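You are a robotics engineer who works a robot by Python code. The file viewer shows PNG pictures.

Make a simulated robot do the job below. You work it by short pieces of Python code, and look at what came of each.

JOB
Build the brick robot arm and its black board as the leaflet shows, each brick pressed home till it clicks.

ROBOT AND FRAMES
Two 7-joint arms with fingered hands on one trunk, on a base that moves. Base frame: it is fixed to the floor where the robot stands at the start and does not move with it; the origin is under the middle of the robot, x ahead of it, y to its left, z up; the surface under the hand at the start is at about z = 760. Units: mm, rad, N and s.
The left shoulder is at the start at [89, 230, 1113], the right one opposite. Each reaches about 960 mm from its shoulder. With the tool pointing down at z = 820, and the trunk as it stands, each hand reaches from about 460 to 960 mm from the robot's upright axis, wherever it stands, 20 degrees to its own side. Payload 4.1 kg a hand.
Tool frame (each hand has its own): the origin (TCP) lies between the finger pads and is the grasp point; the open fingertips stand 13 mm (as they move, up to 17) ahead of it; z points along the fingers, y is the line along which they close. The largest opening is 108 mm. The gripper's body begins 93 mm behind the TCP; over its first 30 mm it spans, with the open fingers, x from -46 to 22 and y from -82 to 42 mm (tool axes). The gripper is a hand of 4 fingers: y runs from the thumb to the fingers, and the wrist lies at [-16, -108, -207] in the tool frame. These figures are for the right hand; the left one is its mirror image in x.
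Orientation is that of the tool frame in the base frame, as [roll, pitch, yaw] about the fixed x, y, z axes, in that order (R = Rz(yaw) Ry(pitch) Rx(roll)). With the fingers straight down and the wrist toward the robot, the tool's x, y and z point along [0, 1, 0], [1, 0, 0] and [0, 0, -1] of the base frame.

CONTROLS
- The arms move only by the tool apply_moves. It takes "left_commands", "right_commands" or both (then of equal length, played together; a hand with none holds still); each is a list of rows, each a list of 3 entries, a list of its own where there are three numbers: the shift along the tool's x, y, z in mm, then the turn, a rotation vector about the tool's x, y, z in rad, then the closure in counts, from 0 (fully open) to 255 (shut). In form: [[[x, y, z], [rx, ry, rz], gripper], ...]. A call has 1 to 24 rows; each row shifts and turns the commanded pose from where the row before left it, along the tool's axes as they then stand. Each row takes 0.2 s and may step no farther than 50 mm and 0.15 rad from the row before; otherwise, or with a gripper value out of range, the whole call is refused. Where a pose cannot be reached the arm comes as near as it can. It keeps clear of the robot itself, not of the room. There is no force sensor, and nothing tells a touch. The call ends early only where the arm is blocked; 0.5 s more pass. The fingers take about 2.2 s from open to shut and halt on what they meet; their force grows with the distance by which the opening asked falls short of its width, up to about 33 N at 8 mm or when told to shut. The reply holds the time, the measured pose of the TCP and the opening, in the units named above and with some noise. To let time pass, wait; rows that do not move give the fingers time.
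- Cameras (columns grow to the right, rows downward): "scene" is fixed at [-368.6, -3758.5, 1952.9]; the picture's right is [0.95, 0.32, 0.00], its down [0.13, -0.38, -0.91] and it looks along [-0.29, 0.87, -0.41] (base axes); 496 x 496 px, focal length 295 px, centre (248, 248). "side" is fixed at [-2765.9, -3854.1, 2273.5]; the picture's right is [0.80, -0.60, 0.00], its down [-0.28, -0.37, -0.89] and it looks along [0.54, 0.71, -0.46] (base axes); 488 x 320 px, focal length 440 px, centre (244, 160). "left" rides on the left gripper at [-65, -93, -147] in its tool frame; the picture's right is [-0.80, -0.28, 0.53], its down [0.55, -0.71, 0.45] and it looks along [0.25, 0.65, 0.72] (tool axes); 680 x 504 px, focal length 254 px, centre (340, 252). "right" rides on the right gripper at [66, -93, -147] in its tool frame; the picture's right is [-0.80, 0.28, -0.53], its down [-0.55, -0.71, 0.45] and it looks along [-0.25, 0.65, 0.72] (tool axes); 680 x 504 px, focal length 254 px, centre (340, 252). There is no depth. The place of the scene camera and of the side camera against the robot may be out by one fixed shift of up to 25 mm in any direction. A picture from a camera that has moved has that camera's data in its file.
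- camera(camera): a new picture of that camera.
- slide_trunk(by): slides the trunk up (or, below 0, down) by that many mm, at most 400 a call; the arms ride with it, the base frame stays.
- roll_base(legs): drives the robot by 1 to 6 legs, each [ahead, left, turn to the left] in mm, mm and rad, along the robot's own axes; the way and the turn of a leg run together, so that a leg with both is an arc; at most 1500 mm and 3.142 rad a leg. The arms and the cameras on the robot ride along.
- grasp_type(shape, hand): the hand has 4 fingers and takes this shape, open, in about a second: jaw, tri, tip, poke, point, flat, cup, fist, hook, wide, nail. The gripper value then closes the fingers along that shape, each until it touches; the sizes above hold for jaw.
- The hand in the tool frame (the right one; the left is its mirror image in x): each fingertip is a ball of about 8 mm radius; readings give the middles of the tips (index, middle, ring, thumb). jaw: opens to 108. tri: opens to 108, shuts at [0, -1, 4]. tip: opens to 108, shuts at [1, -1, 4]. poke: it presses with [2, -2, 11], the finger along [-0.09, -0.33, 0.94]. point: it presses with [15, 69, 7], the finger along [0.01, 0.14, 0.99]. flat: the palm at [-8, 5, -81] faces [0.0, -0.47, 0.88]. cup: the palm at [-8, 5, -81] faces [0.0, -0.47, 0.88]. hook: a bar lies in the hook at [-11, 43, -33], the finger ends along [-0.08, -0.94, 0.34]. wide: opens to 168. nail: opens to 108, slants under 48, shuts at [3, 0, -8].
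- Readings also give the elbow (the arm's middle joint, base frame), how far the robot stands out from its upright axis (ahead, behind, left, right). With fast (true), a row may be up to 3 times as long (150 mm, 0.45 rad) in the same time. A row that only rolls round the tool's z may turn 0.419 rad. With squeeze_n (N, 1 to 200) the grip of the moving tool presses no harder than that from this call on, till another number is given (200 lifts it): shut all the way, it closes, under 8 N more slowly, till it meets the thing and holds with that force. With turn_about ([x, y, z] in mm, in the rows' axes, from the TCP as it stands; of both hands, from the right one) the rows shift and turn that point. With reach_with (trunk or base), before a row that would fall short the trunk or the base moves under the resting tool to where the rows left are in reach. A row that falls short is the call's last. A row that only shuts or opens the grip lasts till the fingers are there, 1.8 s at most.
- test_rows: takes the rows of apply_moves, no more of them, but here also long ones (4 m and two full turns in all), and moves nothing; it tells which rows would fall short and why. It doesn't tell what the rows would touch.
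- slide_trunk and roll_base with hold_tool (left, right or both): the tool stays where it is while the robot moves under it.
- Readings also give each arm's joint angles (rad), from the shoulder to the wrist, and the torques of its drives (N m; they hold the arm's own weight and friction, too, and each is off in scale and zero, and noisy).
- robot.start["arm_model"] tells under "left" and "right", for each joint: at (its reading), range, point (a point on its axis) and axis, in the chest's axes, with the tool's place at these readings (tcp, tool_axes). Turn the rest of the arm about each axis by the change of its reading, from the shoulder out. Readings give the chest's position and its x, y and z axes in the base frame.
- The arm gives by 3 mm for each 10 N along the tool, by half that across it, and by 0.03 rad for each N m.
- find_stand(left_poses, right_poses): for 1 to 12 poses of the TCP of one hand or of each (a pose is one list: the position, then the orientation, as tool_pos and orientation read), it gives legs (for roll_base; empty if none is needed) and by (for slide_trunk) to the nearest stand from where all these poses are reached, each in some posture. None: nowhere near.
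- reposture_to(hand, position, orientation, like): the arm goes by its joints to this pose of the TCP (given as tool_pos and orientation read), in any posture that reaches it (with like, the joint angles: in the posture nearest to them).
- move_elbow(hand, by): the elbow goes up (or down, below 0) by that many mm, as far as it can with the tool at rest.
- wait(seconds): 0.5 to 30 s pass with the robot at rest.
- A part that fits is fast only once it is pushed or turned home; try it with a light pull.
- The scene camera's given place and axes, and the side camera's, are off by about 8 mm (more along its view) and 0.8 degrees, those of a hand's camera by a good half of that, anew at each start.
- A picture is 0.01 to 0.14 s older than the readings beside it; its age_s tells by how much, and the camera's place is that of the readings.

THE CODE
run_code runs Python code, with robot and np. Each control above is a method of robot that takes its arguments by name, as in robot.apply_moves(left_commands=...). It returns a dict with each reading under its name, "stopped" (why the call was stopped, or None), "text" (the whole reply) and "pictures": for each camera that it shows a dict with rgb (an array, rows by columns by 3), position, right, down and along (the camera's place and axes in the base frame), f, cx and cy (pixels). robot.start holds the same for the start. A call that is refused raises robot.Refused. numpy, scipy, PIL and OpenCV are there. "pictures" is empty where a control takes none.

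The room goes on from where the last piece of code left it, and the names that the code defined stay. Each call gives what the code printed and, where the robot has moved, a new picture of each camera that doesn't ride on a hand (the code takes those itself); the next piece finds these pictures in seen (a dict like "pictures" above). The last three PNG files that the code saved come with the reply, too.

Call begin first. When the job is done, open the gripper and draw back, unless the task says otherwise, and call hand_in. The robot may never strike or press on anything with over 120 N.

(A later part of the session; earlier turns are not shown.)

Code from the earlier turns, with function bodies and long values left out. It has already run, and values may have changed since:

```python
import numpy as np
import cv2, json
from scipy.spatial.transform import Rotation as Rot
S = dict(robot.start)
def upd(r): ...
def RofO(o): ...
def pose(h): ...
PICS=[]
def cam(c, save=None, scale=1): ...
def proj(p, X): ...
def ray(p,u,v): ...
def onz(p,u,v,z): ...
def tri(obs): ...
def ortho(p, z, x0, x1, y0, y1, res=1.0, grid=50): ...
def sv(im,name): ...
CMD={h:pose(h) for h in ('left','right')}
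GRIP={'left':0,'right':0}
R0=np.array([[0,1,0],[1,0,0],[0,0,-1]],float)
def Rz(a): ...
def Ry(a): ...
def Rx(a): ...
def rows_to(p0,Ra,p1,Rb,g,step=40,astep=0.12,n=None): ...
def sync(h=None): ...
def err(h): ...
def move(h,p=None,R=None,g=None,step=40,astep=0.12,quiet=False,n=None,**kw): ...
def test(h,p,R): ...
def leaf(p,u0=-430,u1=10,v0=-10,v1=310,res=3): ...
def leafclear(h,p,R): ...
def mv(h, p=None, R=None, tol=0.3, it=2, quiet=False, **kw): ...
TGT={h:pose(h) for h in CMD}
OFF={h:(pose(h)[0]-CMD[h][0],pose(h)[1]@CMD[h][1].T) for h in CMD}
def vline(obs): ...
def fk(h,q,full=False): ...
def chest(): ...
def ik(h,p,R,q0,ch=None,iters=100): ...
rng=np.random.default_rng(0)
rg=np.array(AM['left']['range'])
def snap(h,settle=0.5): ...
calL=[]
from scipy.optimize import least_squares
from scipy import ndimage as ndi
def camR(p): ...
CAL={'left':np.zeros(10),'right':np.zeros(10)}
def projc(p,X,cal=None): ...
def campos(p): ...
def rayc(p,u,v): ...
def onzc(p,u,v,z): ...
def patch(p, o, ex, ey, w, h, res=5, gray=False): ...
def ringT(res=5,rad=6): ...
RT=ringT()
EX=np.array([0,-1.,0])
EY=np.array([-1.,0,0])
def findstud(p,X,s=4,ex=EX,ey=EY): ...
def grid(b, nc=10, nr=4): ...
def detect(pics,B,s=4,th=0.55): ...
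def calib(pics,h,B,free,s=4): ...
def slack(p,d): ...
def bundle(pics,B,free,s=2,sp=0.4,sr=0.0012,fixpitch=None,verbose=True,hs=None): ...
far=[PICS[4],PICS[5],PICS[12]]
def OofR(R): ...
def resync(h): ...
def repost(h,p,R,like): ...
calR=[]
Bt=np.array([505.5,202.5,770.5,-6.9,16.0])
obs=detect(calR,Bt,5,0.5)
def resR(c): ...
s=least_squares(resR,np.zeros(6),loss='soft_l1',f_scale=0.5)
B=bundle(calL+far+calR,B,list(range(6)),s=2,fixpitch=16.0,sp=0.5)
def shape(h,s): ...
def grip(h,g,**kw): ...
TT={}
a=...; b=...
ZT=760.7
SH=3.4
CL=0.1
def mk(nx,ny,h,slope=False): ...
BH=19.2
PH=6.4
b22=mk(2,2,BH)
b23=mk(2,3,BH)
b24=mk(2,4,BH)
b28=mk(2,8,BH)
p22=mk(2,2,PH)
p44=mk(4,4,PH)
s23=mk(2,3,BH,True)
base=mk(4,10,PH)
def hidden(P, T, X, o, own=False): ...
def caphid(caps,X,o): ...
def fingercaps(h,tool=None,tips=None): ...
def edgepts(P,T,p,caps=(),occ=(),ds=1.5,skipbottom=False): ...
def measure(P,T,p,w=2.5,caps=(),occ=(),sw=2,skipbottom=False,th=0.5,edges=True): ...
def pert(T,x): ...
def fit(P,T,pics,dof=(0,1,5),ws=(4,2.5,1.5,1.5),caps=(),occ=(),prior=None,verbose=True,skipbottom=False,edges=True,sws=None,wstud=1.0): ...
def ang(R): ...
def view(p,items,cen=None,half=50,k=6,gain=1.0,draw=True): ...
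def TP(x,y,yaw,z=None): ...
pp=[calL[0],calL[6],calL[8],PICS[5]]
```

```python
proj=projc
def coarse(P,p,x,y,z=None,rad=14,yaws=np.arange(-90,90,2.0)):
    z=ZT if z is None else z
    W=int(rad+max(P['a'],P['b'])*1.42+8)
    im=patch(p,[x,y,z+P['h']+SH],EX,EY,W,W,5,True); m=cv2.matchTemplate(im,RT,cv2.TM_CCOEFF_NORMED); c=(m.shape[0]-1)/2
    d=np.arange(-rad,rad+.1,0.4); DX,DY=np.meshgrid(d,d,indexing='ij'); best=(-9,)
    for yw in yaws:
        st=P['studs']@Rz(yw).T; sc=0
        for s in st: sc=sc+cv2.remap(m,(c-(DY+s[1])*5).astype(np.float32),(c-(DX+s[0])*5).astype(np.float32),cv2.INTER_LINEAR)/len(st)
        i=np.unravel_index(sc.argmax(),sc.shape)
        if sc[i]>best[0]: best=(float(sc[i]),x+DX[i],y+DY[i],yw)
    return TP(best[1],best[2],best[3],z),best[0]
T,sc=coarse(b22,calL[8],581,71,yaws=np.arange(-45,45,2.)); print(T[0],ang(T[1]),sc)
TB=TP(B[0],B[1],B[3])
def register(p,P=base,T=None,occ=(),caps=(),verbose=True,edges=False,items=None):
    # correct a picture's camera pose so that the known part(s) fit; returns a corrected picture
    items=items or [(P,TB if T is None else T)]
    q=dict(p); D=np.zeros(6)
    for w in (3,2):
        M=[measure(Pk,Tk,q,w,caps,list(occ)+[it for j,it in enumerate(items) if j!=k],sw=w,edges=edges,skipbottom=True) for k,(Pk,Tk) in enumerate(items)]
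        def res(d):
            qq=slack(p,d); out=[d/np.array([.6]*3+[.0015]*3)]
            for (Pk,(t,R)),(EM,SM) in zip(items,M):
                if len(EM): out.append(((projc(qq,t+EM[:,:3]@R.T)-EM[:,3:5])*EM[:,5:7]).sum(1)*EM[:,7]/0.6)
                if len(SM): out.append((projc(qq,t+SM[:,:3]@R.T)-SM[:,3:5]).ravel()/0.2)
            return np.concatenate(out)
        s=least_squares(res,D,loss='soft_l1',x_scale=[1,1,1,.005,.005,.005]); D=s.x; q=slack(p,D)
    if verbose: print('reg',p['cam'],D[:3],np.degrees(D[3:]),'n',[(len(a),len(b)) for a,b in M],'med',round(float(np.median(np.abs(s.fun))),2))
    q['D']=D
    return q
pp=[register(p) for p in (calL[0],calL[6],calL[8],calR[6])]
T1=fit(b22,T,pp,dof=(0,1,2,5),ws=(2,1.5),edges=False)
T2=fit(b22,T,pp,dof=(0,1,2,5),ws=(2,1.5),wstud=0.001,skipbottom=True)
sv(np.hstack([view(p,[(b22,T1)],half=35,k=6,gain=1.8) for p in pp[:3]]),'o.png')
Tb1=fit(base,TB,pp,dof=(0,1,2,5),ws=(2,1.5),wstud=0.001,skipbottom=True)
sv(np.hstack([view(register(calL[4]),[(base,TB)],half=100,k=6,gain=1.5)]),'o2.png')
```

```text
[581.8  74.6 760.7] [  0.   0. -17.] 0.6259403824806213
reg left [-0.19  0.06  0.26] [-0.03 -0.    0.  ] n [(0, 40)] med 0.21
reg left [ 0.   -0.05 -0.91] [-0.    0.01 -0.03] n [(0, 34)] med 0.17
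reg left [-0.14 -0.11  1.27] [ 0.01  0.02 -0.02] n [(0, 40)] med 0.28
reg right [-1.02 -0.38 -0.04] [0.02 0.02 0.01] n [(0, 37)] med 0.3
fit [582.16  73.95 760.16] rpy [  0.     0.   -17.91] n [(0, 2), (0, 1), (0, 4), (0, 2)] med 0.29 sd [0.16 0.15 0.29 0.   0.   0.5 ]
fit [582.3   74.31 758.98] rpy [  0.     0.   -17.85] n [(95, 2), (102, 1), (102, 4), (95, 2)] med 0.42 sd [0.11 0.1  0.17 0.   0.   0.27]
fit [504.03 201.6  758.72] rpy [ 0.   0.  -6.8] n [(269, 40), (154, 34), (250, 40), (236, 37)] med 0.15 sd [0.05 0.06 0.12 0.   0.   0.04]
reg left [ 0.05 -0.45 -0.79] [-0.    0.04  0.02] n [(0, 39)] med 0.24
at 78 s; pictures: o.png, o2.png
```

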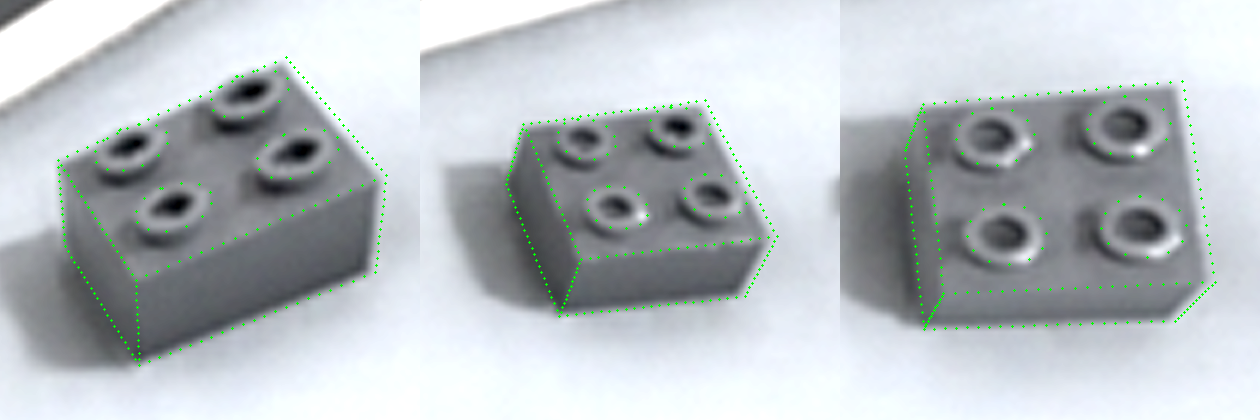

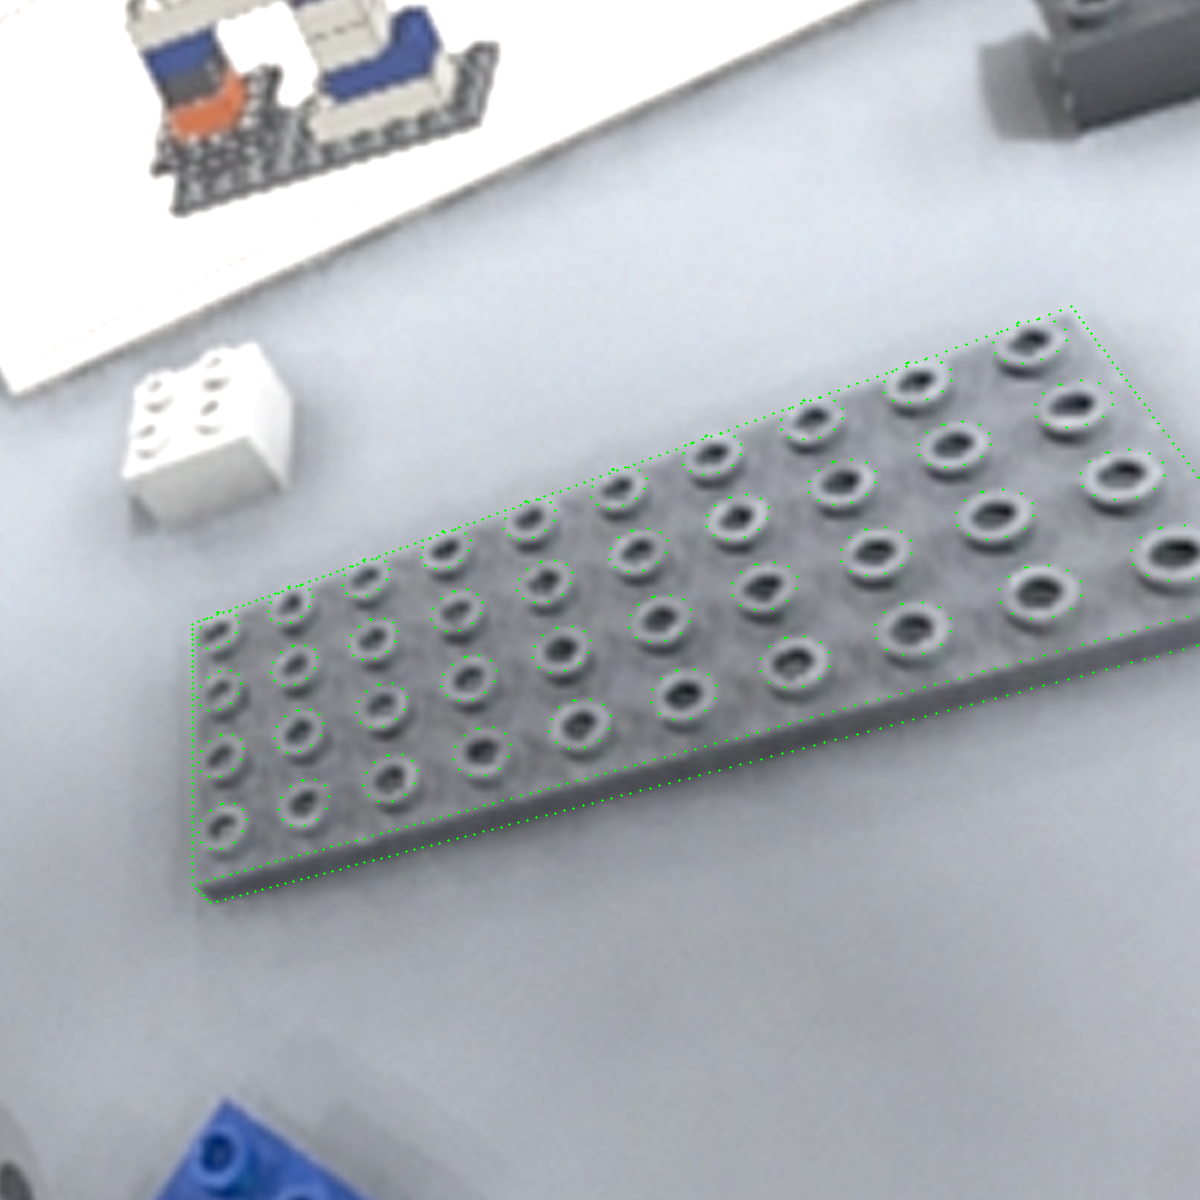

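```python
def fitdims(P,T,pics,w=2):
    M=[measure(P,T,p,w) for p in pics]
    def res(y):
        t=T[0]+[y[0],y[1],0]; R=Rz(y[2])@T[1]; out=[]
        for p,(EM,SM) in zip(pics,M):
            if len(EM):
                X=EM[:,:3].copy(); f=X[:,2]/P['h']; X[:,2]+=y[3]*(1-f)+y[4]*f
                X[:,0]+=np.where(np.abs(X[:,0])>P['a']-.01,np.sign(X[:,0])*y[6],0); X[:,1]+=np.where(np.abs(X[:,1])>P['b']-.01,np.sign(X[:,1])*y[6],0)
                out.append(((projc(p,t+X@R.T)-EM[:,3:5])*EM[:,5:7]).sum(1)*EM[:,7]/0.6)
            if len(SM): out.append((projc(p,t+(SM[:,:3]+[0,0,y[5]])@R.T)-SM[:,3:5]).ravel()/0.2)
        return np.concatenate(out)
    s=least_squares(res,np.zeros(7),loss='cauchy'); y=s.x
    print('xy',T[0][:2]+y[:2],'bottom',round(T[0][2]+y[3],2),'top',round(T[0][2]+P['h']+y[4],2),'stud',round(T[0][2]+P['h']+SH+y[5],2),'half',round(P['a']+y[6],2),'sd',np.sqrt(np.diag(np.linalg.pinv(s.jac.T@s.jac))))
SH=4.5; ZT=760.0
def remake():
    global b22,b23,b24,b28,p22,p44,s23,base
    b22=mk(2,2,BH); b23=mk(2,3,BH); b24=mk(2,4,BH); b28=mk(2,8,BH); p22=mk(2,2,PH); p44=mk(4,4,PH); s23=mk(2,3,BH,True); base=mk(4,10,BPH)
BPH=6.05; remake(); TB=TP(B[0],B[1],B[3])
allp=[register(p,verbose=False) for p in calL+calR]
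fitdims(base,TB,allp)
def inview(p,X,m=30):
    u=projc(p,X); 
    if not(m<u[0]<680-m and m<u[1]<504-m): return False
    return u[0]>400 if p['cam']=='left' else u[0]<290
PARTS={}
for name,P,x,y in (('dark1',b22,582,74),('orange',b22,393,120),('blue22',b22,412,275),('blue23',b23,542,8),('white1',b22,595,262)):
    ps_=[p for p in allp if inview(p,[x,y,775])]
    best=max((coarse(P,p,x,y,yaws=np.arange(-90,90,3.) if P is b23 else np.arange(-45,45,3.)) for p in ps_[:4]),key=lambda a:a[1]); T=best[0]
    T=fit(P,T,ps_,ws=(3,2),verbose=False); print(name,len(ps_),ang(T[1])); fitdims(P,T,ps_); PARTS[name]=(P,T)
```

```text
xy [503.68 201.22] bottom 759.26 top 764.98 stud 769.77 half 31.75 sd [0.01 0.01 0.01 0.05 0.03 0.02 0.01]
dark1 8 [  0.     0.   -17.92]
xy [582.31  74.24] bottom 759.34 top 777.65 stud 782.36 half 15.68 sd [0.09 0.07 0.13 0.15 0.13 0.16 0.02]
orange 8 [ 0.    0.   28.52]
xy [393.23 124.74] bottom 759.6 top 777.92 stud 782.19 half 15.71 sd [0.04 0.03 0.12 0.15 0.11 0.12 0.02]
blue22 11 [ 0.    0.   42.37]
xy [411.1 279.2] bottom 759.3 top 777.92 stud 782.29 half 15.58 sd [0.02 0.05 0.1  0.09 0.1  0.1  0.02]
blue23 3 [  0.   0. -77.]
xy [545.78   8.61] bottom 759.02 top 777.83 stud 782.34 half 15.57 sd [0.16 0.24 0.15 0.3  0.27 0.26 0.04]
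white1 2 [  0.     0.   -12.12]
xy [599.77 264.21] bottom 758.94 top 777.57 stud 782.1 half 15.81 sd [2.15 1.39 0.31 2.31 2.12 2.07 0.17]
at 78 s; pictures: none, as the robot has not moved
```

```python
SH=4.3; ZT=759.8; CL=0.33; BPH=PH
_mk=mk
def mk(nx,ny,h,slope=False):
    P=_mk(nx,ny,h,slope); V=P['V']; V[V[:,2]>h-.01,2]=h-0.35
    return P
remake(); TB=TP(B[0],B[1],B[3])
_reg=register
def register(p,items=None,**kw): return _reg(p,items=items or [(base,TB)],**kw)
for k in PARTS: 
    P,T=PARTS[k]; PARTS[k]=(b23 if k=='blue23' else b22,(np.r_[T[0][:2],ZT],T[1]))
def slot(c0,nc,z,TBx=None):
    t,R=TBx or TB; return (t+R@np.array([0,-(c0+(nc-1)/2-4.5)*16,z]),R)
print(slot(1,2,PH)[0],slot(5,4,PH)[0])
def chk(h,p,yaw,q=None):
    q,e,el,mg=ik(h,p,Rz(yaw)@R0,S[h+'_joint angles'] if q is None else q); print(h,p,yaw,'err',round(e,4),'elbow',el,'margin',round(mg,2),q); return q
chk('left',[582,74,777],-18); chk('left',[582,74,777],72); chk('left',[509,249,783],-7);chk('left',[500,169,783],-7)
chk('left',[390,-90,772],-45); chk('left',[287,-50,772],15); chk('left',[310,135,772],-5); chk('left',[328,253,772],10); chk('left',[600,264,772],78)
mv('right',[380,-250,950],Rz(20)@R0,it=1)
r=test('left',[582,74,800],Rz(72)@R0); r=test('left',[582,74,800],Rz(-18)@R0)
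```

```text
[509.38 248.86 766.2 ] [499.84 169.44 766.2 ]
left [582, 74, 777] -18 err 0.0 elbow [ 249.6   -59.67 1132.43] margin 0.15 [ 1.81 -0.09  2.41  1.11 -1.22 -0.88 -1.25]
left [582, 74, 777] 72 err 0.0 elbow [ 216.97 -114.49 1036.82] margin 0.06 [ 1.59 -0.34  2.06  0.82 -2.26 -1.03  1.31]
left [509, 249, 783] -7 err 0.0 elbow [ 268.88   21.31 1152.24] margin 0.2 [ 1.78  0.13  2.37  1.33 -1.13 -0.99 -1.49]
left [500, 169, 783] -7 err 0.0 elbow [ 251.02  -46.89 1162.83] margin 0.14 [ 1.87 -0.03  2.42  1.47 -1.08 -0.94 -1.48]
left [390, -90, 772] -45 err 0.2466 elbow [ 160.12 -189.09 1182.29] margin 0.0 [ 2.14 -0.4   2.57  1.77 -0.95 -1.21 -1.87]
left [287, -50, 772] 15 err 1.0476 elbow [  80.55 -218.59 1276.38] margin 0.0 [ 2.53 -0.4   2.57  2.41 -0.67 -0.78 -1.22]
left [310, 135, 772] -5 err 0.0 elbow [ 224.75  -96.46 1190.68] margin 0.02 [ 2.   -0.13  2.54  2.17 -0.79 -1.19 -2.  ]
left [328, 253, 772] 10 err 0.0 elbow [ 258.01   -9.58 1184.28] margin 0.14 [ 1.89  0.08  2.43  2.02 -0.84 -1.1  -1.85]
left [600, 264, 772] 78 err 0.0 elbow [ 262.46   22.   1021.38] margin 0.41 [ 1.44  0.01  1.96  0.59 -2.19 -1.03  1.24]
right at [ 379.3 -245.9  950.8] e [-0.7  4.1  0.8] [ 0.34 -0.1  -0.16] off [-0.4  1.8  1.6] gap 107.9 t 79.8
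left hand would fall short: row 5 (row 5: the arm would meet the robot's body; short by 12.0 mm and 0.07 rad; another posture of the arm reaches the last pose; with reach_with the robot looks for a place from which the rows are in reach)
left fingertips at the last pose, as now bent (base frame): [[609.0, 133.0, 794.0], [591.0, 138.0, 794.0], [553.0, 78.0, 859.0], [555.0, 21.0, 797.0]]
every row is in reach
left fingertips at the last pose, as now bent (base frame): [[637.0, 49.0, 795.0], [642.0, 67.0, 795.0], [582.0, 105.0, 859.0], [525.0, 102.0, 796.0]]
at 80 s; pictures: scene, side
```

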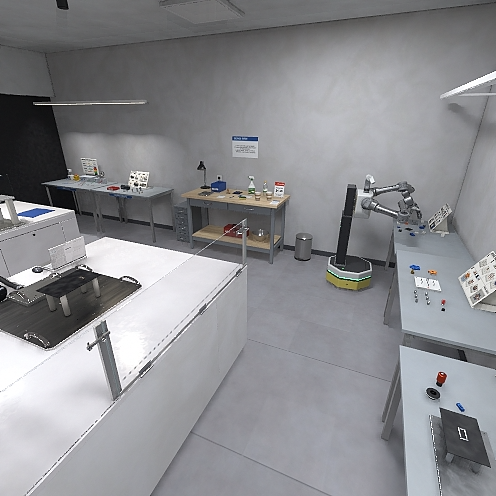

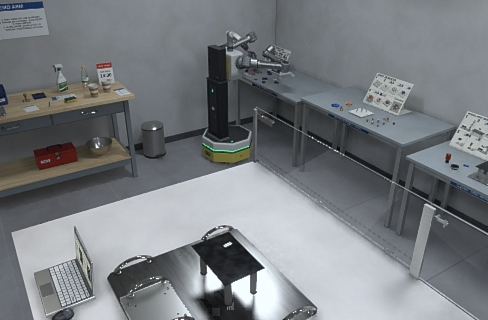

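```python
mv('left',[400,200,1020],R0,it=1); mv('right',[380,-380,1020],Rz(15)@R0,it=1)
def roll(legs,**kw):
    r=upd(robot.roll_base(legs=[[float(a) for a in l] for l in legs],**kw)); resync('left'); resync('right'); print('base',S['robot x, y, heading'],S['left_tool_pos'],S['right_tool_pos'],S['time_s']); return r
roll([[-30,-220,0]])
pL=pose('left')[0]
sol=[]
for i in range(80):
    q,e,el,mg=ik('left',pL,Rz(-10)@R0,rng.uniform(rg[:,0],rg[:,1]))
    if e<1e-3 and mg>0.2: sol.append(np.r_[el,mg,q])
sol=np.array(sol); print(sol[np.argsort(sol[:,1])]); print(S['left_joint angles'])
```

```text
left at [ 401.1  197.6 1019.3] e [ 1.1 -2.4 -0.7] [-0.4   0.26 -0.22] off [ 0.5  3.5 -1.8] gap 107.7 t 82.3
right at [ 380.  -381.9 1017.5] e [ 0.  -1.9 -2.5] [-0.46  0.15 -0.04] off [-0.4 -0.1 -0.9] gap 107.9 t 84.2
base [-226.4, -375.2, 0.014] [372.2, -14.2, 1018.4] [353.3, -593.1, 1017.4] 86.0
[[ 178.63 -297.1  1261.48    0.34    2.15   -0.06    2.04    1.76   -1.33   -1.45   -1.45]
 [ 169.76 -290.83 1284.83    0.38    2.21   -0.02    2.13    1.76   -1.38   -1.36   -1.47]
 [ -37.89  163.08 1289.61    0.29   -0.8     2.28    0.84    2.04    1.58   -0.72    0.79]
 [ -37.7   164.46 1287.4     0.29   -0.81    2.28    0.86    2.04    1.58   -0.73    0.79]
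 [ -14.51  190.5  1260.68    0.21    2.      1.59   -1.93    1.76   -1.39    0.85   -2.79]
 [ -14.04  191.97 1257.04    0.21    1.97    1.59   -1.89    1.77   -1.4     0.86   -2.79]
 [ -13.66  193.09 1254.21    0.22    1.95    1.59   -1.86    1.77   -1.4     0.87   -2.79]
 [ -25.67  195.64 1258.      0.34    2.01    1.62   -1.92    2.17    1.42   -0.86    0.85]
 [  -6.04  206.51 1210.82    0.24    1.55    1.59   -1.34    1.76   -1.5     1.02   -2.76]
 [  31.9   208.86 1088.33    0.21    0.91    1.35   -0.38    1.74   -1.76    1.44   -2.79]
 [  -3.28  209.14 1198.42    0.24    1.44    1.58   -1.21    1.76   -1.52    1.06   -2.76]
 [  29.76  209.92 1093.63    0.22    0.92    1.36   -0.41    1.74   -1.75    1.42   -2.79]
 [  24.81  212.03 1076.8     0.37    0.85    1.35   -0.41    2.14    1.29   -1.46    0.73]
 [  20.74  213.29 1117.44    0.23    0.99    1.43   -0.54    1.75   -1.69    1.34   -2.77]
 [  -6.03  218.24 1164.05    0.35    1.17    1.56   -0.89    2.16    1.38   -1.17    0.79]
 [  -4.83  218.57 1159.88    0.36    1.14    1.55   -0.86    2.16    1.38   -1.18    0.79]
 [  -2.38  219.03 1151.68    0.36    1.1     1.54   -0.8     2.16    1.37   -1.21    0.78]
 [   0.28  219.27 1143.12    0.36    1.06    1.52   -0.74    2.15    1.37   -1.24    0.78]]
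[1.927, -0.192, 1.709, 1.824, -1.178, -1.62, -1.208]
at 86 s; pictures: scene, side
```

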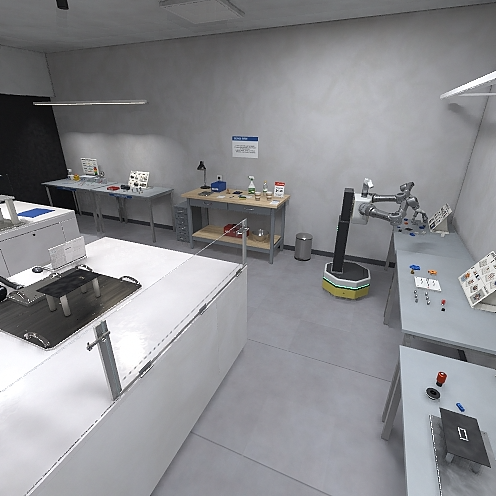

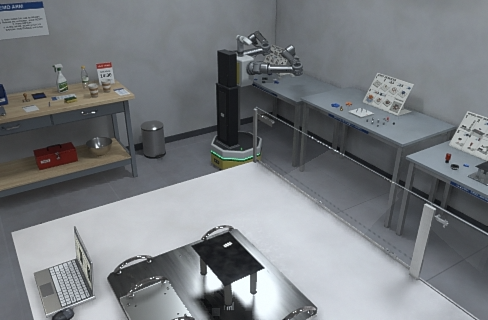

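```python
repost('left',[360,-14,1040],Rz(-10)@R0,[1.0,1.45,-0.7,2.15,1.35,-1.28,0.77]); resync('right')
def chestat(x,y,hd,dz=0): return (np.array([x,y,1083+dz])+Rz(hd)@[5,0,0],Rz(hd))
def plan(h,p,yaw,ch,R=None):
    q0=np.array([1.0,0.9,-0.9,1.6,1.0,-1.2,0.8]); best=None
    R=Rz(yaw)@R0 if R is None else R
    for k in range(6):
        q,e,el,mg=ik(h,p,R,q0+(rng.normal(size=7)*0.3 if k else 0),ch)
        if best is None or (e<1e-3 and (best[1]>1e-3 or mg>best[3])): best=(q,e,el,mg)
    print(h,p,yaw,'err',round(best[1],3),'el',best[2],'mg',round(best[3],2),best[0])
ch=chestat(-100,-250,15)
for p_,y_ in (([582,74,777],72),([509,249,783],-7),([500,169,860],-7),([600,264,777],78),([600,264,777],-12),([546,9,777],-77),([390,-90,772],-45),([390,-90,772],45),([287,-50,772],15),([310,135,777],-5),([328,253,777],10),([411,279,777],42),([393,125,777],28),([722,-200,777],-15)):
    plan('left',p_,y_,ch)
for p_,y_ in (([722,-200,777],-15),([402,-285,777],30),([292,-193,777],-15),([292,-193,777],75),([546,9,777],103),([582,74,777],72),([500,169,783],-7),([500,169,783],83)):
    plan('right',p_,y_,ch)
```

```text
Traceback (most recent call last):
  File "code27", line 2, in <module>
    repost('left',[360,-14,1040],Rz(-10)@R0,[1.0,1.45,-0.7,2.15,1.35,-1.28,0.77]); resync('right')
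    ~~~~~~^^^^^^^^^^^^^^^^^^^^^^^^^^^^^^^^^^^^^^^^^^^^^^^^^^^^^^^^^^^^^^^^^^^^^^^
  File "code18", line 6, in repost
    r=upd(robot.reposture_to(hand=h,position=[float(a) for a in p],orientation=OofR(R),like=[float(a) for a in like]))
          ~~~~~~~~~~~~~~~~~~^^^^^^^^^^^^^^^^^^^^^^^^^^^^^^^^^^^^^^^^^^^^^^^^^^^^^^^^^^^^^^^^^^^^^^^^^^^^^^^^^^^^^^^^^
Refused: it found no way there; nothing moved
at 86 s; pictures: scene, side
```

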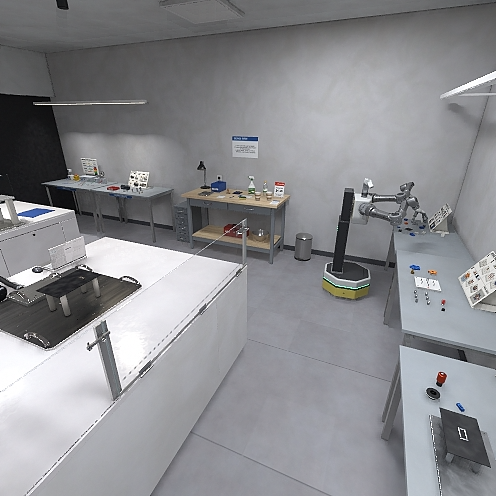

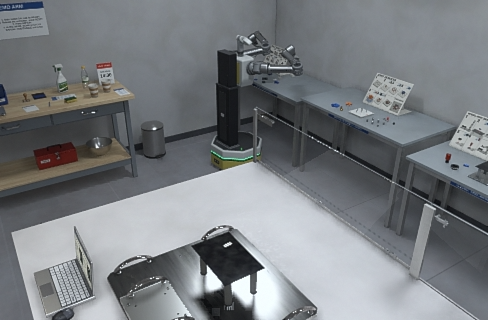

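```python
Rt=Ry(-45)@R0; pt=[480,40,1080]
print(leafclear('left',pt,Rt))
mv('left',pt,Rt,it=1); print(S['left_joint angles'],S['left_elbow'])
sol=[]
for i in range(60):
    q,e,el,mg=ik('left',pt,Rt,rng.uniform(rg[:,0],rg[:,1]))
    if e<1e-3 and mg>0.1 and q[5]<0: sol.append(np.r_[el,mg,q])
sol=np.array(sol); print(sol[np.argsort(sol[:,1])])
```

```text
247.44340821032125
left at [ 479.4   36.9 1078.7] e [-0.6 -3.1 -1.3] [-0.    0.22  0.07] off [-0.6 -3.1 -1.3] gap 107.7 t 88.5
[2.07, 0.026, 2.039, 1.922, -0.466, -1.452, -1.693] [199.8, -261.2, 1250.2]
[[ 215.05 -275.19 1184.42    0.33    1.9    -0.07    1.83    1.93   -0.37   -1.52   -1.49]
 [ 209.8  -270.01 1212.88    0.37    1.97   -0.03    1.92    1.92   -0.41   -1.49   -1.58]
 [ 179.   -225.78 1312.53    0.32    2.21    0.17    2.25    1.88   -0.56   -1.34   -1.91]
 [ 205.5  -200.06  935.11    0.34    1.15   -0.06    0.91    2.02    0.05   -1.6    -0.66]
 [ 203.   -192.96  927.34    0.36    1.12   -0.05    0.88    2.02    0.07   -1.6    -0.63]
 [ 150.83  -64.73  850.78    0.46    0.8     0.25    0.46    2.05    0.28   -1.47   -0.15]
 [  97.86   45.38  849.38    0.45    0.64    0.54    0.22    2.06    0.39   -1.3     0.21]
 [  96.23   48.53  850.13    0.45    0.63    0.55    0.21    2.06    0.39   -1.3     0.22]
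 [  73.72   90.7   865.18    0.45    0.59    0.68    0.12    2.06    0.42   -1.22    0.37]
 [  36.38  154.5   910.05    0.45    0.54    0.92   -0.05    2.06    0.43   -1.06    0.63]
 [  18.92  181.11  941.29    0.45    0.53    1.05   -0.14    2.06    0.41   -0.98    0.77]
 [ -28.22  195.12 1259.28    0.13    2.1     1.61   -2.43    1.93   -0.37   -0.54    2.38]
 [ -32.12  208.07 1229.89    0.46    1.84    1.66   -2.11    1.96   -0.26   -0.55    2.19]
 [  -5.76  213.51 1002.32    0.46    0.54    1.25   -0.32    2.05    0.36   -0.85    1.03]]
at 89 s; pictures: scene, side
```

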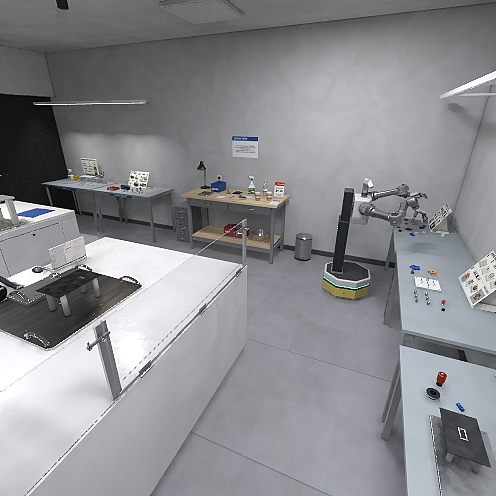

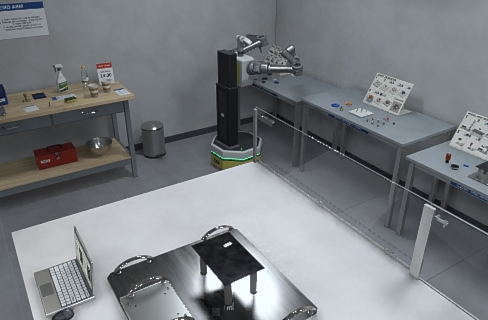

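```python
for like in ([1.15,-0.06,0.91,2.02,0.05,-1.6,-0.66],[0.63,0.55,0.21,2.06,0.39,-1.3,0.22],[0.6,1.35,-0.45,2.05,0.3,-0.78,1.2]):
    repost('left',pt,Rt,like)
resync('right')
mv('left',[400,0,1000],Rz(-10)@R0,it=1); print(S['left_joint angles'],S['left_elbow'])
def chestat(x,y,hd,dz=0): return (np.array([x,y,1083+dz])+Rz(hd)@[5,0,0],Rz(hd))
def plan(h,p,yaw,ch,R=None):
    q0=np.array([1.0,0.9,-0.9,1.6,1.0,-1.2,0.8]); best=None
    R=Rz(yaw)@R0 if R is None else R
    for k in range(6):
        q,e,el,mg=ik(h,p,R,q0+(rng.normal(size=7)*0.3 if k else 0),ch)
        if best is None or (e<1e-3 and (best[1]>1e-3 or mg>best[3])): best=(q,e,el,mg)
    print(h,p,yaw,'err',round(best[1],3),'el',best[2],'mg',round(best[3],2),best[0])
ch=chestat(-100,-250,15)
for p_,y_ in (([582,74,777],72),([509,249,783],-7),([500,169,860],-7),([600,264,777],78),([600,264,777],-12),([546,9,777],-77),([390,-90,772],-45),([390,-90,772],45),([287,-50,772],15),([310,135,777],-5),([328,253,777],10),([411,279,777],42),([393,125,777],28),([722,-200,777],-15)):
    plan('left',p_,y_,ch)
for p_,y_ in (([722,-200,777],-15),([402,-285,777],30),([292,-193,777],-15),([292,-193,777],75),([546,9,777],103),([582,74,777],72),([500,169,783],-7),([500,169,783],83)):
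    plan('right',p_,y_,ch)
```

```text
[479.4, 40.0, 1079.2] [2.03, 0.002, 1.983, 1.925, -0.445, -1.478, -1.641] [204.0, -260.8, 1235.5] 89.3
[480.2, 41.3, 1080.3] [0.744, 1.529, -0.705, 2.04, 0.227, -0.691, 1.433] [-31.7, 231.5, 1089.8] 94.8
[478.9, 39.7, 1079.5] [0.709, 1.508, -0.667, 2.042, 0.225, -0.703, 1.412] [-31.6, 231.9, 1092.0] 95.5
left at [ 400.4   -2.5 1000.6] e [ 0.4 -2.5  0.6] [-0.37  0.22  0.21] off [ 0.4 -2.5  0.6] gap 107.7 t 97.4
[1.162, 1.525, -0.93, 2.073, 1.365, -1.131, 0.744] [6.3, 212.5, 1152.8]
left [582, 74, 777] 72 err 0.0 el [ 257.45  177.25 1011.4 ] mg 0.24 [ 1.26  0.52 -1.34  1.43  0.83 -1.76  2.14]
left [509, 249, 783] -7 err 0.0 el [ 66.78 343.93 990.65] mg 0.8 [ 0.83  1.07 -0.88  1.71  1.05 -0.94  0.43]
left [500, 169, 860] -7 err 0.0 el [ 88.7  334.62 993.14] mg 0.59 [ 0.87  1.02 -0.77  1.92  0.99 -1.21  0.61]
left [600, 264, 777] 78 err 0.0 el [224.17 211.45 974.43] mg 0.37 [ 1.11  0.59 -1.02  1.1   0.59 -1.63  1.75]
left [600, 264, 777] -12 err 0.0 el [ 157.28  302.09 1033.63] mg 1.23 [ 1.13  0.93 -1.18  1.27  1.39 -0.77  0.11]
left [546, 9, 777] -77 err 0.0 el [213.69 233.94 991.28] mg 0.81 [ 1.12  0.66 -0.97  1.4   1.71 -1.19 -0.81]
left [390, -90, 772] -45 err 0.0 el [114.48 238.09 855.64] mg 0.28 [ 0.68  0.63 -0.85  2.23  0.82 -1.35  0.33]
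left [390, -90, 772] 45 err 0.0 el [244.94 182.12 980.05] mg 0.0 [ 1.19  0.52 -1.47  2.21  0.73 -2.01  2.36]
left [287, -50, 772] 15 err 0.051 el [ 87.56 225.38 824.17] mg 0.0 [ 0.6   0.6  -1.17  2.51  0.16 -2.01  1.46]
left [310, 135, 777] -5 err 0.0 el [-76.11 328.21 882.62] mg 0.06 [ 0.23  1.01 -0.48  2.45  0.64 -1.35  0.71]
left [328, 253, 777] 10 err 0.0 el [-87.01 297.02 838.88] mg 0.27 [ 0.15  0.86 -0.15  2.25  0.65 -1.46  0.55]
left [411, 279, 777] 42 err 0.0 el [  6.92 350.56 951.53] mg 0.49 [ 0.59  1.1  -0.76  2.02  0.55 -1.47  1.4 ]
left [393, 125, 777] 28 err 0.0 el [ 53.5  329.32 937.3 ] mg 0.24 [ 0.7   0.99 -0.98  2.27  0.47 -1.59  1.49]
left [722, -200, 777] -15 err 0.0 el [ 299.94  -40.96 1013.72] mg 0.36 [ 1.41 -0.04 -1.19  0.59  1.03 -0.86  0.48]
right [722, -200, 777] -15 err 0.0 el [ 412.69 -464.06  975.8 ] mg 0.56 [ 1.14  0.54 -1.13  1.3   0.61 -1.44  1.51]
right [402, -285, 777] 30 err 0.025 el [ 301.49 -687.95  923.16] mg 0.0 [ 0.61  1.01 -1.05  2.51  0.41 -1.48  1.24]
right [292, -193, 777] -15 err 0.0 el [  12.38 -312.52  730.33] mg 0.0 [-0.   -0.34 -0.83  2.19 -0.98 -2.01  0.71]
right [292, -193, 777] 75 err 0.141 el [ 330.42 -630.81  902.28] mg 0.0 [ 0.71  0.85 -1.16  2.51  0.6  -1.29  0.69]
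right [546, 9, 777] 103 err 0.0 el [ 420.73 -391.92 1023.7 ] mg 0.81 [ 1.32  0.41 -1.21  1.26  1.7  -0.96 -0.57]
right [582, 74, 777] 72 err 0.0 el [ 400.66 -336.13  997.25] mg 0.64 [ 1.29  0.24 -1.17  1.13  1.2  -0.9   0.13]
right [500, 169, 783] -7 err 0.0 el [ 289.81 -158.61 1036.42] mg 0.14 [ 1.56 -0.26 -1.54  0.71  0.98 -1.4   1.79]
right [500, 169, 783] 83 err 0.0 el [ 371.65 -256.31 1026.56] mg 0.46 [ 1.43  0.05 -1.29  1.    1.39 -0.83  0.02]
at 97 s; pictures: scene, side
```

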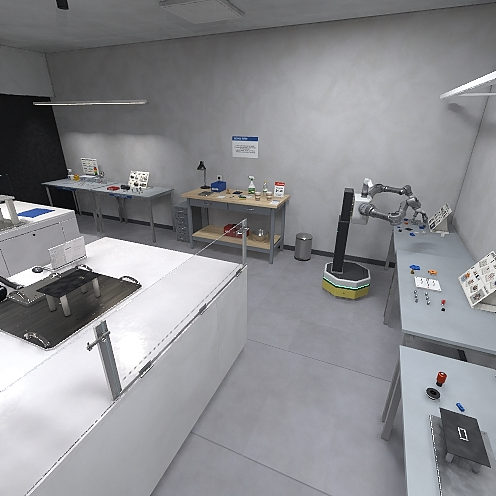

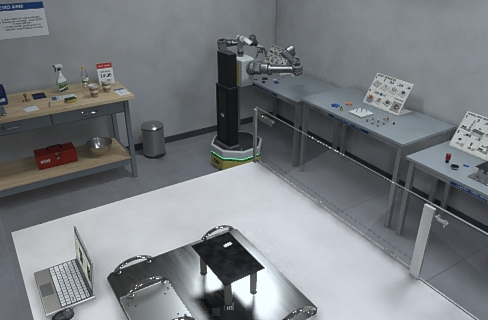

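```python
def goto(x,y,hd):
    bx,by,bh=S['robot x, y, heading']; d=Rz(-np.degrees(bh))@np.array([x-bx,y-by,0]); legs=[]
    if np.linalg.norm(d)>3: legs.append([d[0],d[1],0])
    if abs(np.radians(hd)-bh)>0.01: legs.append([0,0,np.radians(hd)-bh])
    return roll(legs)
goto(-110,-280,12); print(S['left_elbow'],S['stands out'])
mv('left',[490,250,860],Rz(0)@R0,it=1); print(S['left_elbow'],S['left_joint angles'])
p=snap('left',1.0)
T,sc=coarse(base,p,TB[0][0],TB[0][1],rad=7,yaws=np.arange(-10,-3,0.5)); print(T[0],ang(T[1]),sc)
T=fit(base,T,[p],dof=(0,1,2,5),ws=(3,2),edges=False); print(TB[0],ang(TB[1]))
```

```text
base [-108.3, -274.1, 0.212] [430.7, 213.1, 1000.8] [501.7, -376.6, 1018.1] 99.9
[3.4, 343.6, 1155.9] [715.0, 289.0, 660.0, 622.0]
left at [493.2 249.  859.3] e [ 3.2 -1.  -0.7] [-0.23  0.15  0.07] off [ 3.2 -1.  -0.7] gap 107.7 t 101.1
[47.2, 335.7, 1079.8] [0.981, 1.325, -1.021, 1.824, 1.155, -0.922, 0.634]
[502.65 199.81 759.8 ] [ 0.  0. -7.] 0.7664571404457092
fit [502.88 199.97 759.52] rpy [ 0.    0.   -6.89] n [(0, 40)] med 0.24 sd [0.07 0.03 0.16 0.   0.   0.04]
[503.65 201.21 759.8 ] [ 0.    0.   -6.85]
at 102 s; pictures: scene, side
```

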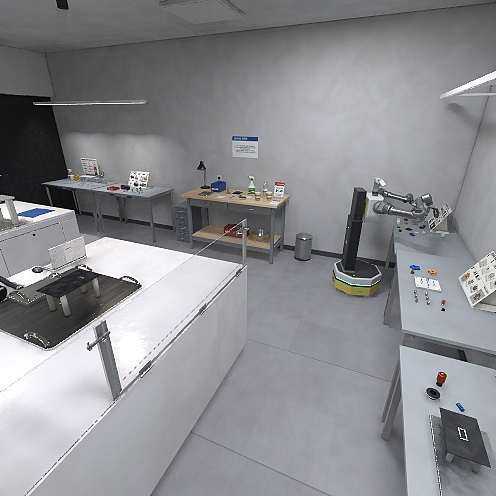

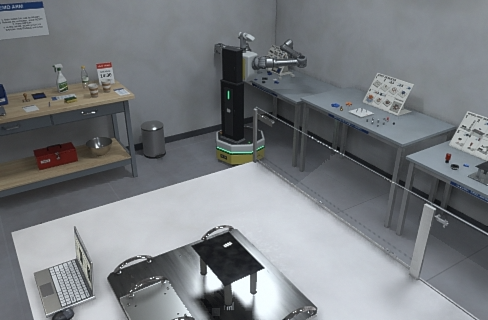

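```python
mv('left',[495,250,825],Rz(-7)@R0,it=1)
def vpos(h,settle=0.5):
    p=snap(h,settle); q=register(p,verbose=False); D=q['D']; t=pose(h)[0]; c=campos(p)
    return t+D[:3]+np.cross(D[3:],t-p['position']), t
v0,t0=vpos('left',1.0); c0=CMD['left'][0].copy()
for d in ([0,0,0],[0.5,0,0],[0.5,0,0],[0,0.5,0],[0,0.5,0],[-1,0,0],[0,-1,0],[0,0,-2],[0,0,-2],[0,0,-2],[0,0,-2],[0,0,8]):
    move('left',CMD['left'][0]+d,quiet=True); t1=pose('left')[0]; v,t=vpos('left')
    print(CMD['left'][0]-c0,'read0',t1-t0,'read',t-t0,'vis',v-v0,S['left_elbow'],S['chest position'],S['time_s'])
```

```text
left at [492.6 250.5 824.8] e [-2.4  0.5 -0.2] [ 0.3  -0.36  0.02] off [ 0.8 -0.5 -0.9] gap 107.7 t 102.9
[0. 0. 0.] read0 [-0.1  0.   0. ] read [-0.1  0.   0. ] vis [-0.11 -0.    0.02] [48.7, 337.7, 1067.0] [-104.9, -274.9, 1088.0] 104.6
[0.5 0.  0. ] read0 [-0.1  0.6  0.7] read [-0.2  0.6  0.6] vis [-1.49  0.43  1.08] [48.7, 337.7, 1067.0] [-104.9, -274.9, 1088.0] 105.9
[1. 0. 0.] read0 [-0.2  0.9  0.5] read [-0.2  0.9  0.5] vis [-1.48  0.75  1.01] [48.7, 337.7, 1067.0] [-104.9, -274.9, 1088.0] 106.9
[1.  0.5 0. ] read0 [-0.2  1.   1.8] read [-0.2  1.1  1.7] vis [0.87 1.48 1.92] [46.1, 337.9, 1067.1] [-104.9, -274.9, 1088.0] 107.8
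[1. 1. 0.] read0 [-0.2  1.1  1.7] read [-0.2  1.1  1.7] vis [0.76 1.45 1.82] [46.1, 337.9, 1067.1] [-104.9, -274.9, 1088.0] 108.6
[0. 1. 0.] read0 [-0.9  2.   2.5] read [-0.8  2.1  2.6] vis [-0.66  2.74  3.2 ] [43.2, 337.7, 1067.9] [-104.9, -274.9, 1088.0] 110.2
[0. 0. 0.] read0 [-3.   0.8  1. ] read [-3.2  0.9  1. ] vis [-3.45  0.46  0.88] [43.2, 337.7, 1067.9] [-104.9, -274.9, 1088.0] 111.4
[ 0.  0. -2.] read0 [0.5 1.5 0.4] read [0.5 1.4 0.3] vis [-0.14  1.55  1.86] [46.1, 338.5, 1069.2] [-104.9, -274.9, 1088.0] 112.3
[ 0.  0. -4.] read0 [-0.2  1.1 -1. ] read [-0.3  0.9 -1.1] vis [-0.19  1.18 -1.35] [45.9, 336.8, 1068.2] [-104.9, -274.9, 1088.0] 113.3
[ 0.  0. -6.] read0 [ 0.3  1.  -3.1] read [ 0.2  1.  -3.1] vis [ 0.03  1.61 -3.6 ] [41.9, 337.9, 1065.4] [-104.9, -274.9, 1088.0] 114.3
[ 0.  0. -8.] read0 [-1.   1.2 -6.5] read [-0.9  0.7 -6.6] vis [-1.84  0.95 -5.51] [48.4, 338.8, 1062.4] [-104.9, -274.8, 1088.0] 115.3
[0. 0. 0.] read0 [-0.8  2.   1.6] read [-0.5  2.2  1.5] vis [-0.18  2.81  2.35] [45.4, 336.1, 1069.2] [-104.9, -274.9, 1088.0] 116.4
at 116 s; pictures: scene, side
```

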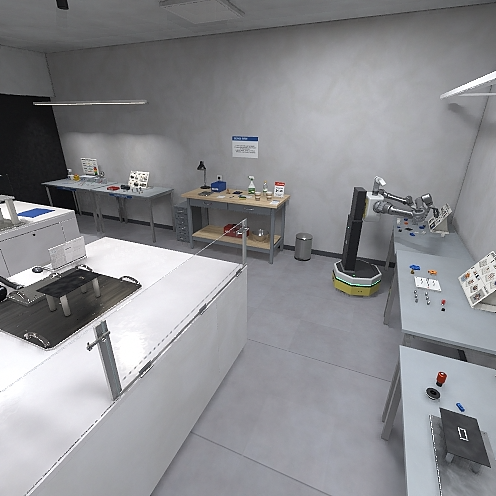

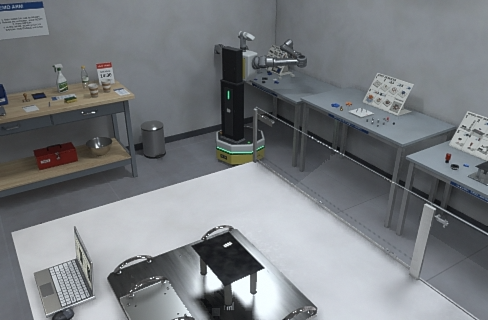

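```python
import datetime; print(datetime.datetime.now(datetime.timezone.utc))
def ramp(seq,settle=0):
    global v0,t0,c0
    for d in seq:
        move('left',CMD['left'][0]+d,quiet=True); v,t=vpos('left',settle); cc=CMD['left'][0]-c0
        print(cc,'read-cmd',t-t0-cc,'vis-cmd',v-v0-cc,np.array(S['left_joint angles'])*1000,S['time_s'])
ramp([[0.3,0,0]]*12+[[-0.3,0,0]]*12+[[0,0,0]]*3)
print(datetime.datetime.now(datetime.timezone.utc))
```

```text
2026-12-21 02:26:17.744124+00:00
[0.3 0.  0. ] read-cmd [-0.8  2.2  1.4] vis-cmd [-0.45  2.75  2.24] [  927.  1302. -1031.  1778.  1201.  -820.   457.] 116.6
[0.6 0.  0. ] read-cmd [-1.1  2.2  1.5] vis-cmd [-0.75  2.77  2.33] [  927.  1302. -1031.  1778.  1201.  -820.   457.] 116.9
[0.9 0.  0. ] read-cmd [-1.4  2.3  1.5] vis-cmd [-1.06  2.88  2.32] [  927.  1302. -1031.  1778.  1201.  -820.   457.] 117.2
[1.2 0.  0. ] read-cmd [-0.3  0.6  1.4] vis-cmd [0.7  0.97 1.3 ] [  929.  1299. -1033.  1775.  1201.  -822.   457.] 117.6
[1.5 0.  0. ] read-cmd [-0.6  0.4  1.4] vis-cmd [0.39 0.78 1.12] [  929.  1299. -1033.  1775.  1199.  -822.   457.] 117.9
[1.8 0.  0. ] read-cmd [-0.9  0.5  1.4] vis-cmd [0.11 0.93 1.15] [  929.  1299. -1033.  1775.  1201.  -822.   457.] 118.3
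[2.1 0.  0. ] read-cmd [-1.2  0.7  1.3] vis-cmd [-0.14  1.13  1.08] [  929.  1299. -1033.  1775.  1201.  -822.   456.] 118.6
[2.4 0.  0. ] read-cmd [-1.3  0.2  1.1] vis-cmd [-0.21  0.58  0.81] [  929.  1297. -1033.  1775.  1199.  -822.   457.] 119.1
[2.7 0.  0. ] read-cmd [-1.6  0.1  1.1] vis-cmd [-0.6   0.49  0.78] [  929.  1297. -1033.  1775.  1199.  -822.   457.] 119.4
[3. 0. 0.] read-cmd [-1.3  0.4  1. ] vis-cmd [-1.33  0.53  2.16] [  930.  1293. -1033.  1772.  1199.  -824.   457.] 119.9
[3.3 0.  0. ] read-cmd [-1.6  0.7  0.8] vis-cmd [-1.57  0.86  2.  ] [  930.  1293. -1033.  1770.  1199.  -822.   456.] 120.3
[3.6 0.  0. ] read-cmd [-0.5  2.2  0.9] vis-cmd [-0.65  3.18  0.65] [  932.  1292. -1033.  1765.  1203.  -822.   452.] 120.7
[3.3 0.  0. ] read-cmd [-0.2  2.1  1. ] vis-cmd [-0.35  3.09  0.8 ] [  932.  1292. -1033.  1766.  1201.  -822.   452.] 121.0
[3. 0. 0.] read-cmd [0.2 2.1 1. ] vis-cmd [0.02 3.07 0.82] [  932.  1292. -1033.  1766.  1201.  -822.   452.] 121.3
[2.7 0.  0. ] read-cmd [-0.7 -0.5  1.3] vis-cmd [-0.18  0.14  1.36] [  930.  1293. -1033.  1770.  1197.  -822.   457.] 121.9
[2.4 0.  0. ] read-cmd [-0.5 -0.4  1.2] vis-cmd [0.01 0.23 1.22] [  930.  1293. -1033.  1770.  1197.  -822.   457.] 122.2
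[2.1 0.  0. ] read-cmd [-0.2 -0.4  1.2] vis-cmd [0.31 0.25 1.22] [  930.  1293. -1033.  1770.  1197.  -822.   457.] 122.5
[1.8 0.  0. ] read-cmd [ 0.2 -0.4  1.3] vis-cmd [0.72 0.23 1.37] [  930.  1293. -1033.  1770.  1197.  -822.   457.] 122.8
[1.5 0.  0. ] read-cmd [-0.4  1.1  0.9] vis-cmd [-0.79  1.69  1.57] [  929.  1297. -1031.  1773.  1199.  -822.   456.] 123.2
[1.2 0.  0. ] read-cmd [-0.2  1.2  0.8] vis-cmd [-0.69  1.74  1.56] [  929.  1297. -1031.  1773.  1201.  -822.   456.] 123.5
[0.9 0.  0. ] read-cmd [0.1 1.2 0.8] vis-cmd [-0.41  1.73  1.59] [  929.  1297. -1031.  1773.  1201.  -822.   456.] 123.8
[0.6 0.  0. ] read-cmd [-0.1  0.6  1.5] vis-cmd [-0.76  1.44  1.72] [  929.  1299. -1031.  1778.  1196.  -822.   461.] 124.3
[0.3 0.  0. ] read-cmd [-2.2 -0.6  0.5] vis-cmd [-2.3   0.78  0.43] [  925.  1300. -1031.  1782.  1196.  -822.   463.] 124.8
[0. 0. 0.] read-cmd [-1.8  0.8  1.1] vis-cmd [-1.92  1.13  1.11] [  925.  1302. -1031.  1780.  1197.  -820.   459.] 125.3
[0. 0. 0.] read-cmd [-1.8  0.9  1. ] vis-cmd [-1.95  1.3   1.04] [  925.  1302. -1031.  1780.  1197.  -820.   459.] 125.6
[0. 0. 0.] read-cmd [-1.8  0.9  1.1] vis-cmd [-1.96  1.29  1.12] [  925.  1302. -1031.  1780.  1197.  -820.   459.] 125.9
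[0. 0. 0.] read-cmd [-1.8  0.9  1.1] vis-cmd [-1.96  1.27  1.14] [  925.  1302. -1031.  1780.  1197.  -820.   459.] 126.2
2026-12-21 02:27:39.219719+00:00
at 126 s; pictures: scene, side
```

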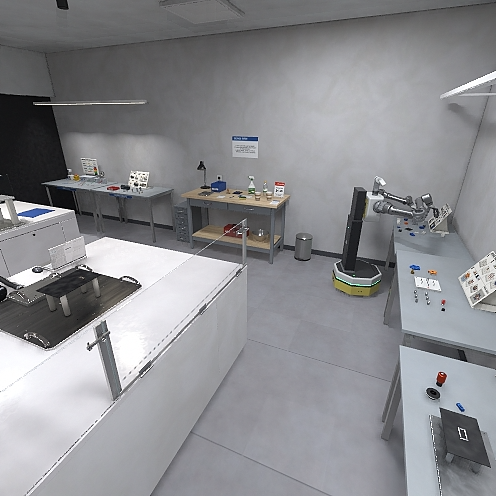

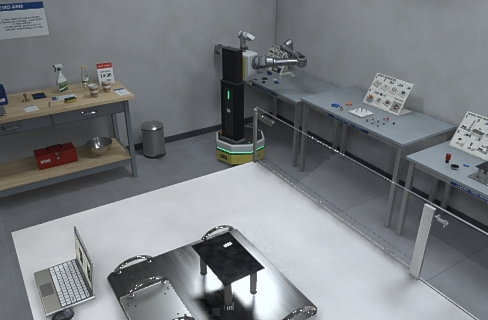

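```python
TB=T=(np.r_[T[0][:2],ZT],T[1])
def mv(h,p=None,R=None,tol=1.0,it=1,quiet=False,**kw):
    p=TGT[h][0] if p is None else np.array(p,float); R=TGT[h][1] if R is None else R
    TGT[h]=(p,R)
    for i in range(it):
        dp,dR=OFF[h]
        r=move(h,p-dp,dR.T@R,quiet=True,**kw)
        if r['stopped']: resync(h); return r
        pm,Rm=pose(h); e=pm-p; ea=Rot.from_matrix(Rm@R.T).as_rotvec()
        if it>1 or kw.get('learn',True):
            OFF[h]=(dp+0.5*e,Rot.from_rotvec(0.5*ea).as_matrix()@dR)
        if np.linalg.norm(e)<tol and np.linalg.norm(ea)<0.006: break
    if not quiet: print(h,'at',pm,'e',e,np.degrees(ea),'gap',S[h+'_finger_gap'],'el',S[h+'_elbow'],'t',S['time_s'])
    return r
mv('left',[500,200,880],Rz(20)@R0,g=135)
mv('left',[565,80,860],Rz(72)@R0); print(S['left_joint angles'])
mv('left',[581,74,825],Rz(72)@R0,it=3)
p=snap('left'); caps=fingercaps('left')
P,T=PARTS['dark1']; T=fit(P,T,[p],caps=caps); PARTS['dark1']=(P,T)
sv(view(p,[(P,T)],half=80,k=5,gain=1.4),'o.png'); sv(cv2.resize(p['rgb'],None,fx=1.5,fy=1.5),'left.png')
```

```text
left at [499.1 200.  881. ] e [-0.9  0.   1. ] [ 0.01 -0.03  0.01] gap 52.5 el [80.5, 325.9, 1068.6] t 127.6
left at [563.2  77.9 861.2] e [-1.8 -2.1  1.2] [0.09 0.15 0.03] gap 50.7 el [243.5, 193.2, 1047.2] t 130.4
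[1.269, 0.707, -1.192, 1.611, 0.874, -1.908, 2.084]
left at [581.7  75.8 825.8] e [0.7 1.8 0.8] [-0.34 -0.37 -0.14] gap 50.7 el [250.9, 178.0, 1038.4] t 132.4
fit [583.15  75.48 759.8 ] rpy [  0.    0.  -17.8] n [(122, 3)] med 0.24 sd [0.08 0.08 0.   0.   0.   0.37]
at 133 s; pictures: scene, side, o.png, left.png
```

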